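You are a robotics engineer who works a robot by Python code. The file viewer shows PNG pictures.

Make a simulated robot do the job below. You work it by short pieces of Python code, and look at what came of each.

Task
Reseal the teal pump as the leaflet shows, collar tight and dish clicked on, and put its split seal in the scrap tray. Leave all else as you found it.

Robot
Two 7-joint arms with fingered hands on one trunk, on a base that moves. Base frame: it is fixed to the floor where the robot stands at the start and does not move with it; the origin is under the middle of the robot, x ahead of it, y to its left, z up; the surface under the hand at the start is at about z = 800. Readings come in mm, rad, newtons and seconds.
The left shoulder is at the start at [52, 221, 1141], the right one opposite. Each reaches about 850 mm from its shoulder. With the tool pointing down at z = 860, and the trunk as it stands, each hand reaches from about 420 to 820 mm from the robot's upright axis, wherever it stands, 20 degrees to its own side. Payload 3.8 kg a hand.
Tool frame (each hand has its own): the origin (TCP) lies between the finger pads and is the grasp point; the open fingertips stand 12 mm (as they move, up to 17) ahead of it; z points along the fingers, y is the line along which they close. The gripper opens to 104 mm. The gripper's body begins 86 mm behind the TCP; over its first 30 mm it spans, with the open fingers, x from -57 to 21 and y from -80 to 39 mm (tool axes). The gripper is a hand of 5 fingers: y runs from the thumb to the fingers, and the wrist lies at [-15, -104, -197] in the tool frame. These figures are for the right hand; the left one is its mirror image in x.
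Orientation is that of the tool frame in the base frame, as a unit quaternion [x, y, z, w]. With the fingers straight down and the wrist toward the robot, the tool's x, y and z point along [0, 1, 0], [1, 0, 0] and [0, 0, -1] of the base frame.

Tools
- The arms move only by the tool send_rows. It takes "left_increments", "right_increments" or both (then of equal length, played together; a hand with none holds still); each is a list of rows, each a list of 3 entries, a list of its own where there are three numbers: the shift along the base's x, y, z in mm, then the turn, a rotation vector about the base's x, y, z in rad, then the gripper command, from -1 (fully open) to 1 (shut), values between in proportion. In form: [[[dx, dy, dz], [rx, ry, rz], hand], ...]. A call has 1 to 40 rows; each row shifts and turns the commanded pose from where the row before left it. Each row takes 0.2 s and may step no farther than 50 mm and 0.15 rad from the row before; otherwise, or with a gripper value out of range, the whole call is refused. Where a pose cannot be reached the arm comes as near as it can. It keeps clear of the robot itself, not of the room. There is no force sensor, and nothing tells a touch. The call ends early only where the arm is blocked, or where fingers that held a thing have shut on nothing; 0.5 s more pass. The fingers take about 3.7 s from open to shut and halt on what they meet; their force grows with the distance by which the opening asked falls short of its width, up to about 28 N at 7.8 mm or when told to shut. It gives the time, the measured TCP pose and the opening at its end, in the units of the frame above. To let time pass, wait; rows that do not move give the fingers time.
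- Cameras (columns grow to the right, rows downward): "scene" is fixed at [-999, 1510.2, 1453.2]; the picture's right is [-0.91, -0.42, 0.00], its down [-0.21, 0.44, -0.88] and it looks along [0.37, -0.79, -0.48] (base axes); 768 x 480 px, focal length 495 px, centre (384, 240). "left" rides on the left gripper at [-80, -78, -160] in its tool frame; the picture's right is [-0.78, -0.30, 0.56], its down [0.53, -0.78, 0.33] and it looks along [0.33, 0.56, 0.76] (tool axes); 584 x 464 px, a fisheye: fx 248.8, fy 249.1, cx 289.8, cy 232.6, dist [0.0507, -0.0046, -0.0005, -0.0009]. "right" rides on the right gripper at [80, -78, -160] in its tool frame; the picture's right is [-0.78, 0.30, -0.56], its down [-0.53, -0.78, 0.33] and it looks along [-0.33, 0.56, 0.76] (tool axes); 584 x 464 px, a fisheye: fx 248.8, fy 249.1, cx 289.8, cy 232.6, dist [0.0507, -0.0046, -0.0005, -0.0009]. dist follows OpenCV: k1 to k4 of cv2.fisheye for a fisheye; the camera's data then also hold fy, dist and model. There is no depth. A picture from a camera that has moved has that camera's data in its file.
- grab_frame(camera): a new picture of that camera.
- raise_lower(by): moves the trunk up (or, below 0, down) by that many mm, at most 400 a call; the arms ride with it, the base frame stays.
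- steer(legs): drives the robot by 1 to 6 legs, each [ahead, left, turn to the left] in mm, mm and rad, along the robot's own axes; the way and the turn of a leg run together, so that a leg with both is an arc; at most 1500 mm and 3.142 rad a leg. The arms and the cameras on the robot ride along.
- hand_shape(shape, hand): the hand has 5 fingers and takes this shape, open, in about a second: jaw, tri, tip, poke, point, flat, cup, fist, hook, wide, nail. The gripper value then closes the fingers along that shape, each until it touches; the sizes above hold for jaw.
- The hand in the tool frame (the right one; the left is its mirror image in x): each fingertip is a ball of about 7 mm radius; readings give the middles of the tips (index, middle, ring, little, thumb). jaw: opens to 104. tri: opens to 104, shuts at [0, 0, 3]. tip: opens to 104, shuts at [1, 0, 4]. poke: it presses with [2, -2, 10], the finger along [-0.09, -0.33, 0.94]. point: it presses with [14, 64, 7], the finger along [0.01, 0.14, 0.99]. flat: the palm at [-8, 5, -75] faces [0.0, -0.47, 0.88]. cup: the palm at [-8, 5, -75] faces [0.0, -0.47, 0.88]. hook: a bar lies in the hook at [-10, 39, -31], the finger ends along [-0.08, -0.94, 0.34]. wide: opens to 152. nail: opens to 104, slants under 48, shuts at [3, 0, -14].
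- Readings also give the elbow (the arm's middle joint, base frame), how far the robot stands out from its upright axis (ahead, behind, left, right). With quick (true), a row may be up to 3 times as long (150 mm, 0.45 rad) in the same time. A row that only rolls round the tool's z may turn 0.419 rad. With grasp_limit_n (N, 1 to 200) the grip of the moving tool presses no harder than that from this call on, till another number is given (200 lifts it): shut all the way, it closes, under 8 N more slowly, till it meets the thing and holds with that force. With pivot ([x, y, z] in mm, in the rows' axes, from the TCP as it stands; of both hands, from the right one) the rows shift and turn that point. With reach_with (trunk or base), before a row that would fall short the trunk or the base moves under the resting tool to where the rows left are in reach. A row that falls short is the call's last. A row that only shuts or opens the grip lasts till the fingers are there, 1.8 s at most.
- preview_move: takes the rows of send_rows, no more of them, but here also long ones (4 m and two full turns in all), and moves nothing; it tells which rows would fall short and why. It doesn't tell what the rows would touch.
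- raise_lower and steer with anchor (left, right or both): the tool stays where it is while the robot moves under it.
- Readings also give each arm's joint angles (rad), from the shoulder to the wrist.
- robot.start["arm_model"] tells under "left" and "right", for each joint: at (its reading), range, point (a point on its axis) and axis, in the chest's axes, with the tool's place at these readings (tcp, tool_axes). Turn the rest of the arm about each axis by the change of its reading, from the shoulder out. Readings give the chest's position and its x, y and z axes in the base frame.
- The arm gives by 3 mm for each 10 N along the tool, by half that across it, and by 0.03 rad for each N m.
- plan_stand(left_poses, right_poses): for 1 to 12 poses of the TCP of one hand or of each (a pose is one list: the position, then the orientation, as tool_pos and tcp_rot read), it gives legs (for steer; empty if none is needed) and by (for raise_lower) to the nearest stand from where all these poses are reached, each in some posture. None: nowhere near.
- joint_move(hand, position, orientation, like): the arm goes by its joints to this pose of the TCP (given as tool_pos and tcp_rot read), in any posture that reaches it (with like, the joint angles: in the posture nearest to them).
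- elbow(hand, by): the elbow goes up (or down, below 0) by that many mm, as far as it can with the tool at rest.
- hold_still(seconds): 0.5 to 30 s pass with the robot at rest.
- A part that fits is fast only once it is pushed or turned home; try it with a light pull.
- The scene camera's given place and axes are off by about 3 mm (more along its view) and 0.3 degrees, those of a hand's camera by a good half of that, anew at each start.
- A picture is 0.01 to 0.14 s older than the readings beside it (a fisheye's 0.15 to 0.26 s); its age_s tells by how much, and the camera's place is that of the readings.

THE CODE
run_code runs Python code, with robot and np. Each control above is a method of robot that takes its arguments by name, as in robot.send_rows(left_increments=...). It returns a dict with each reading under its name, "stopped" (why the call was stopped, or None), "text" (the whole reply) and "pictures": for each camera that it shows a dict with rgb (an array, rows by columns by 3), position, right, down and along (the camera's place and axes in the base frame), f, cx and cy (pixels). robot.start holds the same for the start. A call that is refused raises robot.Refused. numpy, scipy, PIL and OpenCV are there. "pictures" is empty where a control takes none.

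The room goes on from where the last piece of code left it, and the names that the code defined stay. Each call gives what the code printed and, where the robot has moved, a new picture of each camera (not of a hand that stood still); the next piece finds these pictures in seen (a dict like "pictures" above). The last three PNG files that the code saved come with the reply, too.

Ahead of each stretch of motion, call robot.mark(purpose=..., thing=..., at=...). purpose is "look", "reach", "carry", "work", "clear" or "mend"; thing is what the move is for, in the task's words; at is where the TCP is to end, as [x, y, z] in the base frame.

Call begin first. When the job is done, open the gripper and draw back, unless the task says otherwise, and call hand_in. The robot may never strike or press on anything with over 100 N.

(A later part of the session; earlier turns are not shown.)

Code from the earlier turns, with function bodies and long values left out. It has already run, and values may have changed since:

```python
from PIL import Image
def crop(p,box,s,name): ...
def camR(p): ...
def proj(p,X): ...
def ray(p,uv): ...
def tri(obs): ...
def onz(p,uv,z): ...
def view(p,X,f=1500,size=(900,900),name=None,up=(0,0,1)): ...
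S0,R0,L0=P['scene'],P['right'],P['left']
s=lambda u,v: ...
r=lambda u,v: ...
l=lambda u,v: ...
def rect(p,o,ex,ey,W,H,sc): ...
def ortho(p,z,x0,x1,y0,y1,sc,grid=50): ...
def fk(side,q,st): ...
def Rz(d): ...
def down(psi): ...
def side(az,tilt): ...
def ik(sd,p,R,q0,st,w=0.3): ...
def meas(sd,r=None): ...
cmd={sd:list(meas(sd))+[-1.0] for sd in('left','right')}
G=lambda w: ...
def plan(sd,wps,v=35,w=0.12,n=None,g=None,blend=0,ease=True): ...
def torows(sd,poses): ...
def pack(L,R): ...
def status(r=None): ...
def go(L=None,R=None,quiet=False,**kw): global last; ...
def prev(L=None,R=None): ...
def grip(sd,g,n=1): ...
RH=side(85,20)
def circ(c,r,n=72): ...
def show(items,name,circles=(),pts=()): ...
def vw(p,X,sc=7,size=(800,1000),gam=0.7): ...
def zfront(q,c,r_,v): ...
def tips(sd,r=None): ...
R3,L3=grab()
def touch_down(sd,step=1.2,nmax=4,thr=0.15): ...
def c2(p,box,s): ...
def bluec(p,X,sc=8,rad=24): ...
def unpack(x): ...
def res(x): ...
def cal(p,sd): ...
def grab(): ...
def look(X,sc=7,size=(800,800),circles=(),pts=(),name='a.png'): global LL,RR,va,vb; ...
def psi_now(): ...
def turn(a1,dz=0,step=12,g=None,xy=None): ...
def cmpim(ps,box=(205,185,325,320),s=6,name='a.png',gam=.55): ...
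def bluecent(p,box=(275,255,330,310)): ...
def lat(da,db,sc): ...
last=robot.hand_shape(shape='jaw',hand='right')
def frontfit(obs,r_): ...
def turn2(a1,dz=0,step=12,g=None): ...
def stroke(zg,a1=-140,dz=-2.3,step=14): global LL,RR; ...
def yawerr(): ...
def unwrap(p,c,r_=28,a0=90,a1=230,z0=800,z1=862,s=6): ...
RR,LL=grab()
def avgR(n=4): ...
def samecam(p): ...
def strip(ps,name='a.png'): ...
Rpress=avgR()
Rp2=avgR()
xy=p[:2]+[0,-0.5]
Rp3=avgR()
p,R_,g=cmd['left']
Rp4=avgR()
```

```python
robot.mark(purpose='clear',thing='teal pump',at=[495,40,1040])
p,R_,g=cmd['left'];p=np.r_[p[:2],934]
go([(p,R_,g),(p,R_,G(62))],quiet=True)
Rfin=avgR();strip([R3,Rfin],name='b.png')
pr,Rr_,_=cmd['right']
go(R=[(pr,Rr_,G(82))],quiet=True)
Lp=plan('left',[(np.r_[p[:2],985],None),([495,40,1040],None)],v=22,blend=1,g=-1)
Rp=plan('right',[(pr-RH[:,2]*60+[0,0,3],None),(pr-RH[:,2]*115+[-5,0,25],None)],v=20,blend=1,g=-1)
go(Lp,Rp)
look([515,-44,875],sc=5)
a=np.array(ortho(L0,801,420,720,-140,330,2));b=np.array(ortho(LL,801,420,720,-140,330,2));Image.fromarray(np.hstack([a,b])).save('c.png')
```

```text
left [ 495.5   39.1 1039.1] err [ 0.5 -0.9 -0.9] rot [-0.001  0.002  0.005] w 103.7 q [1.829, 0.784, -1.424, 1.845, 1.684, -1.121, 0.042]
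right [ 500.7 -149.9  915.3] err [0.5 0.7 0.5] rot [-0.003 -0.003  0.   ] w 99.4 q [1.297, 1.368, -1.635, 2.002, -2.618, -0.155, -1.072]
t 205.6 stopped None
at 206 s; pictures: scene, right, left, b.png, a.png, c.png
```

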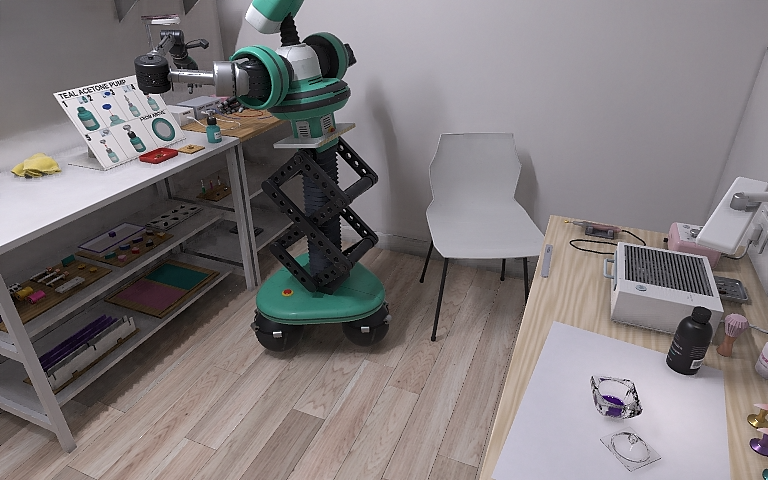

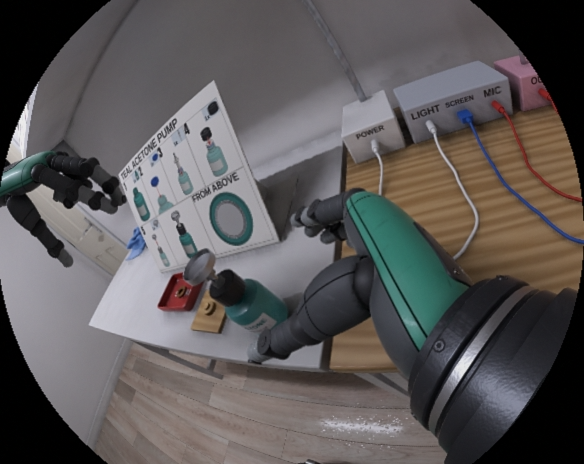

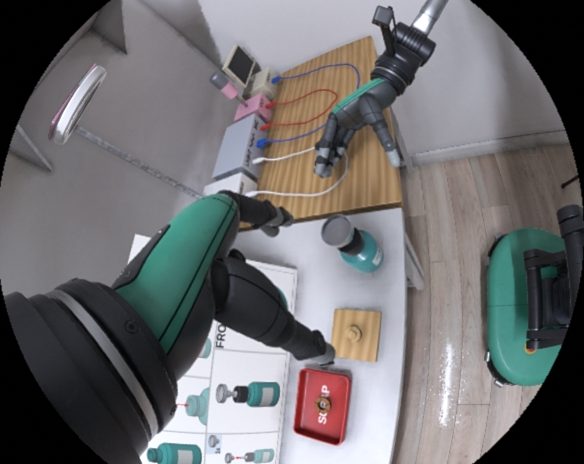

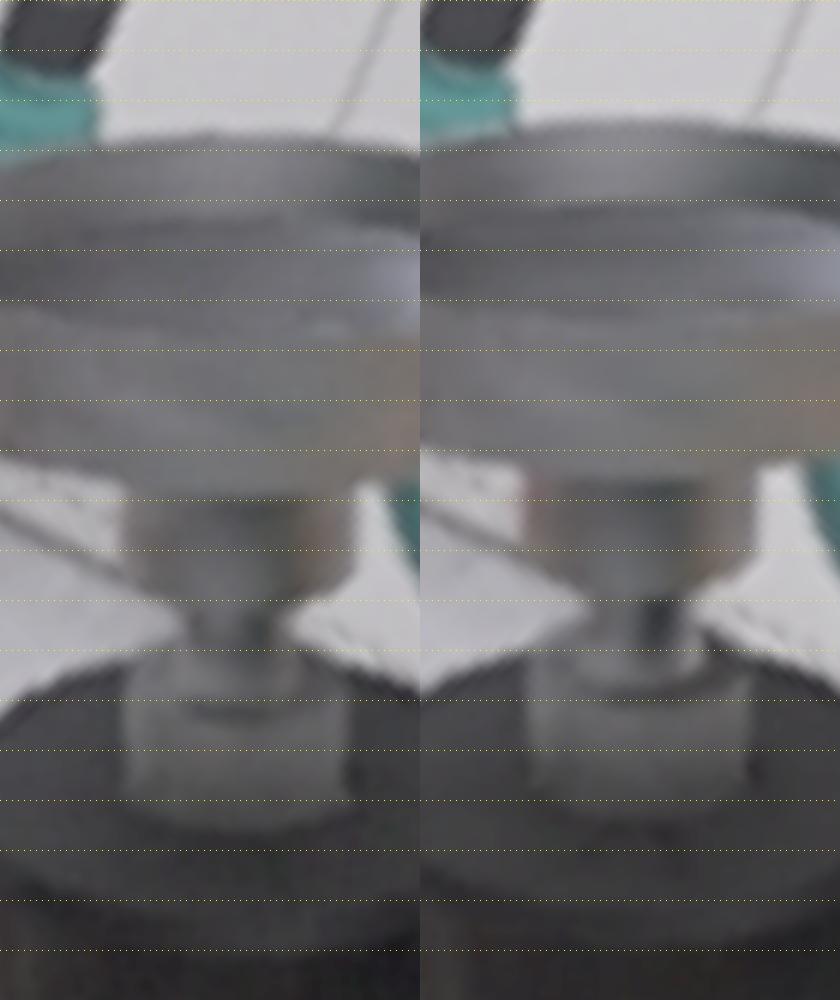

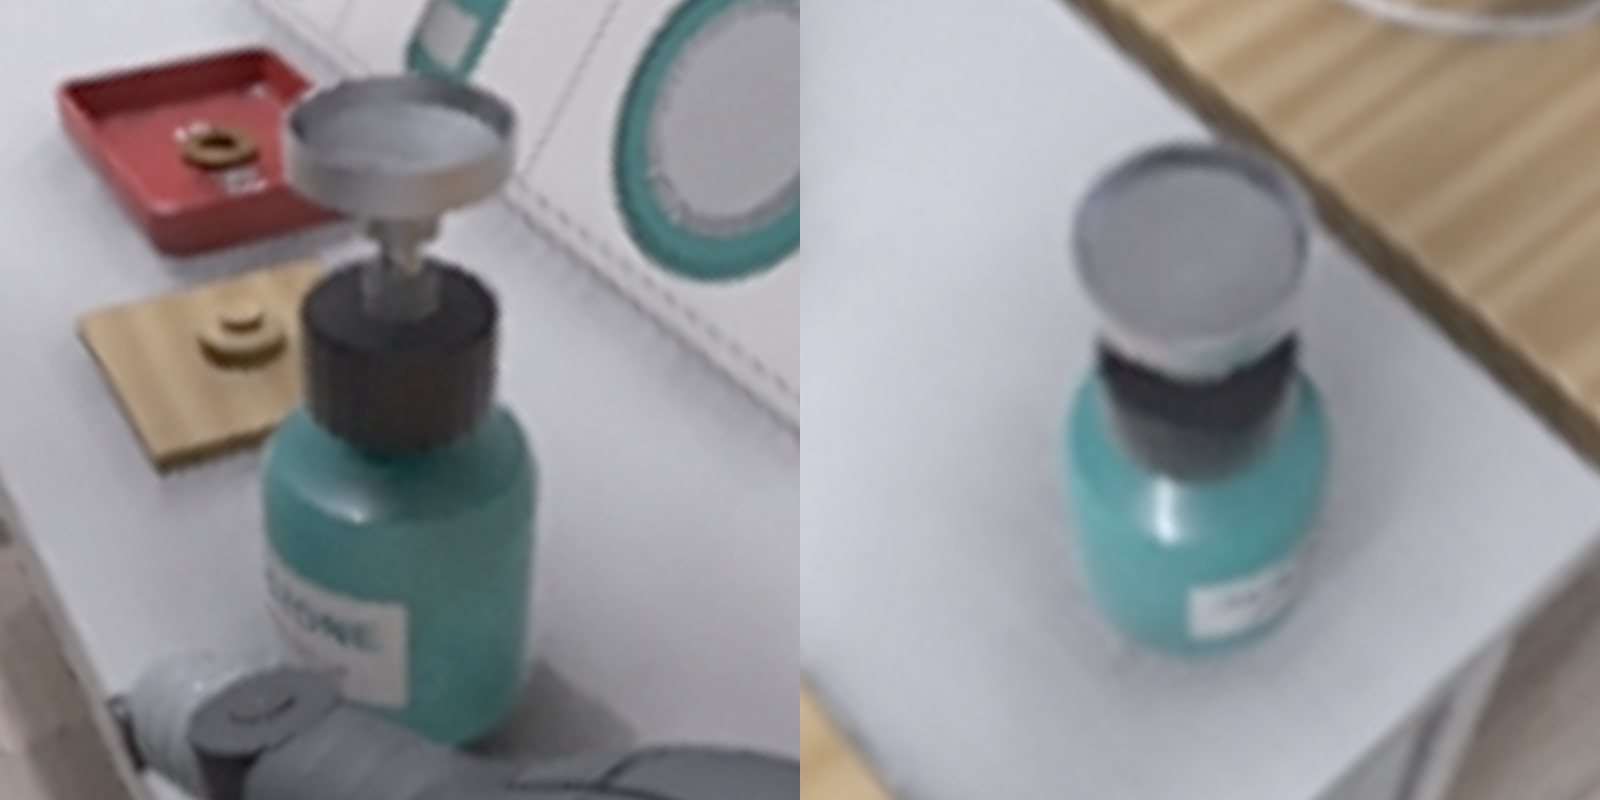

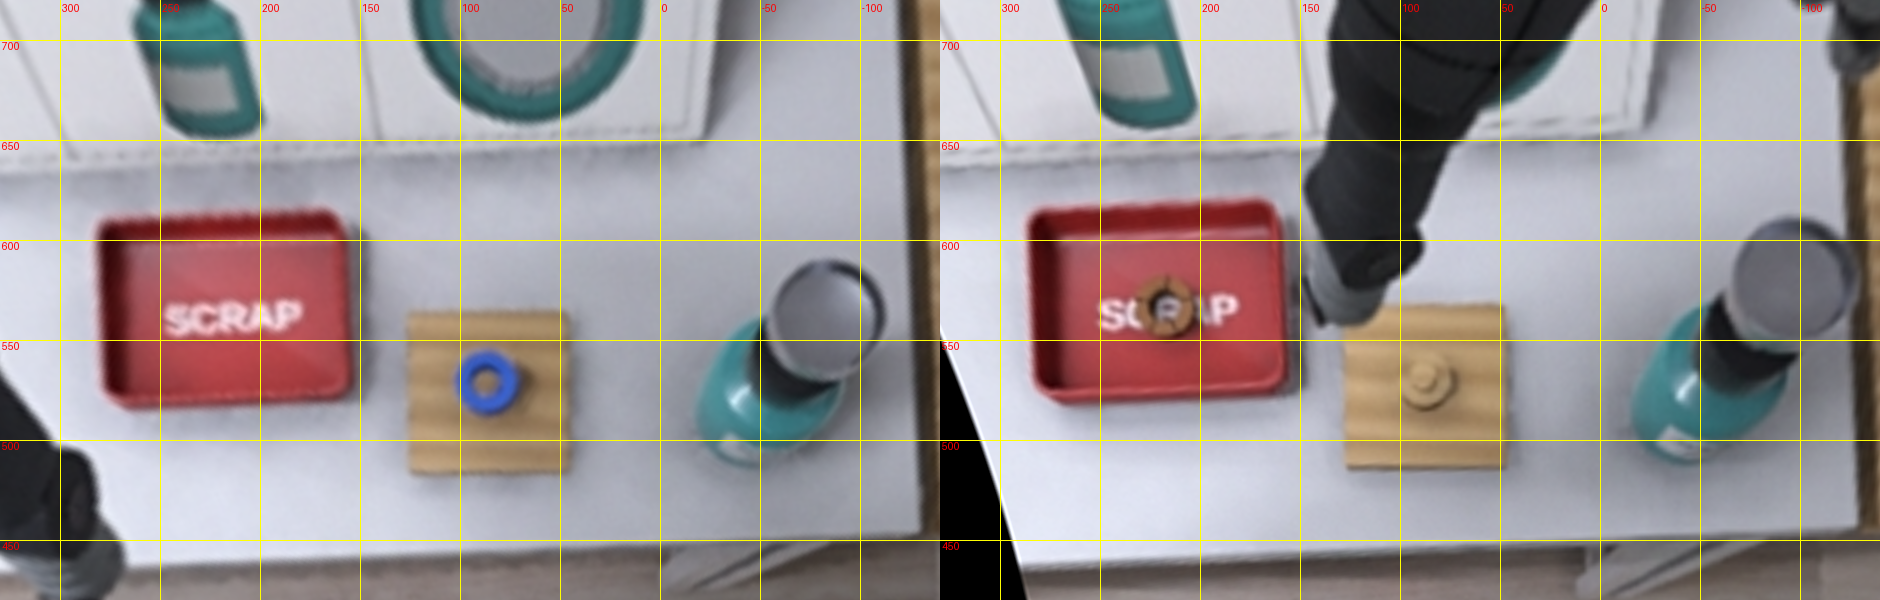

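Request:
hand_in()

```text
Handed in.
```

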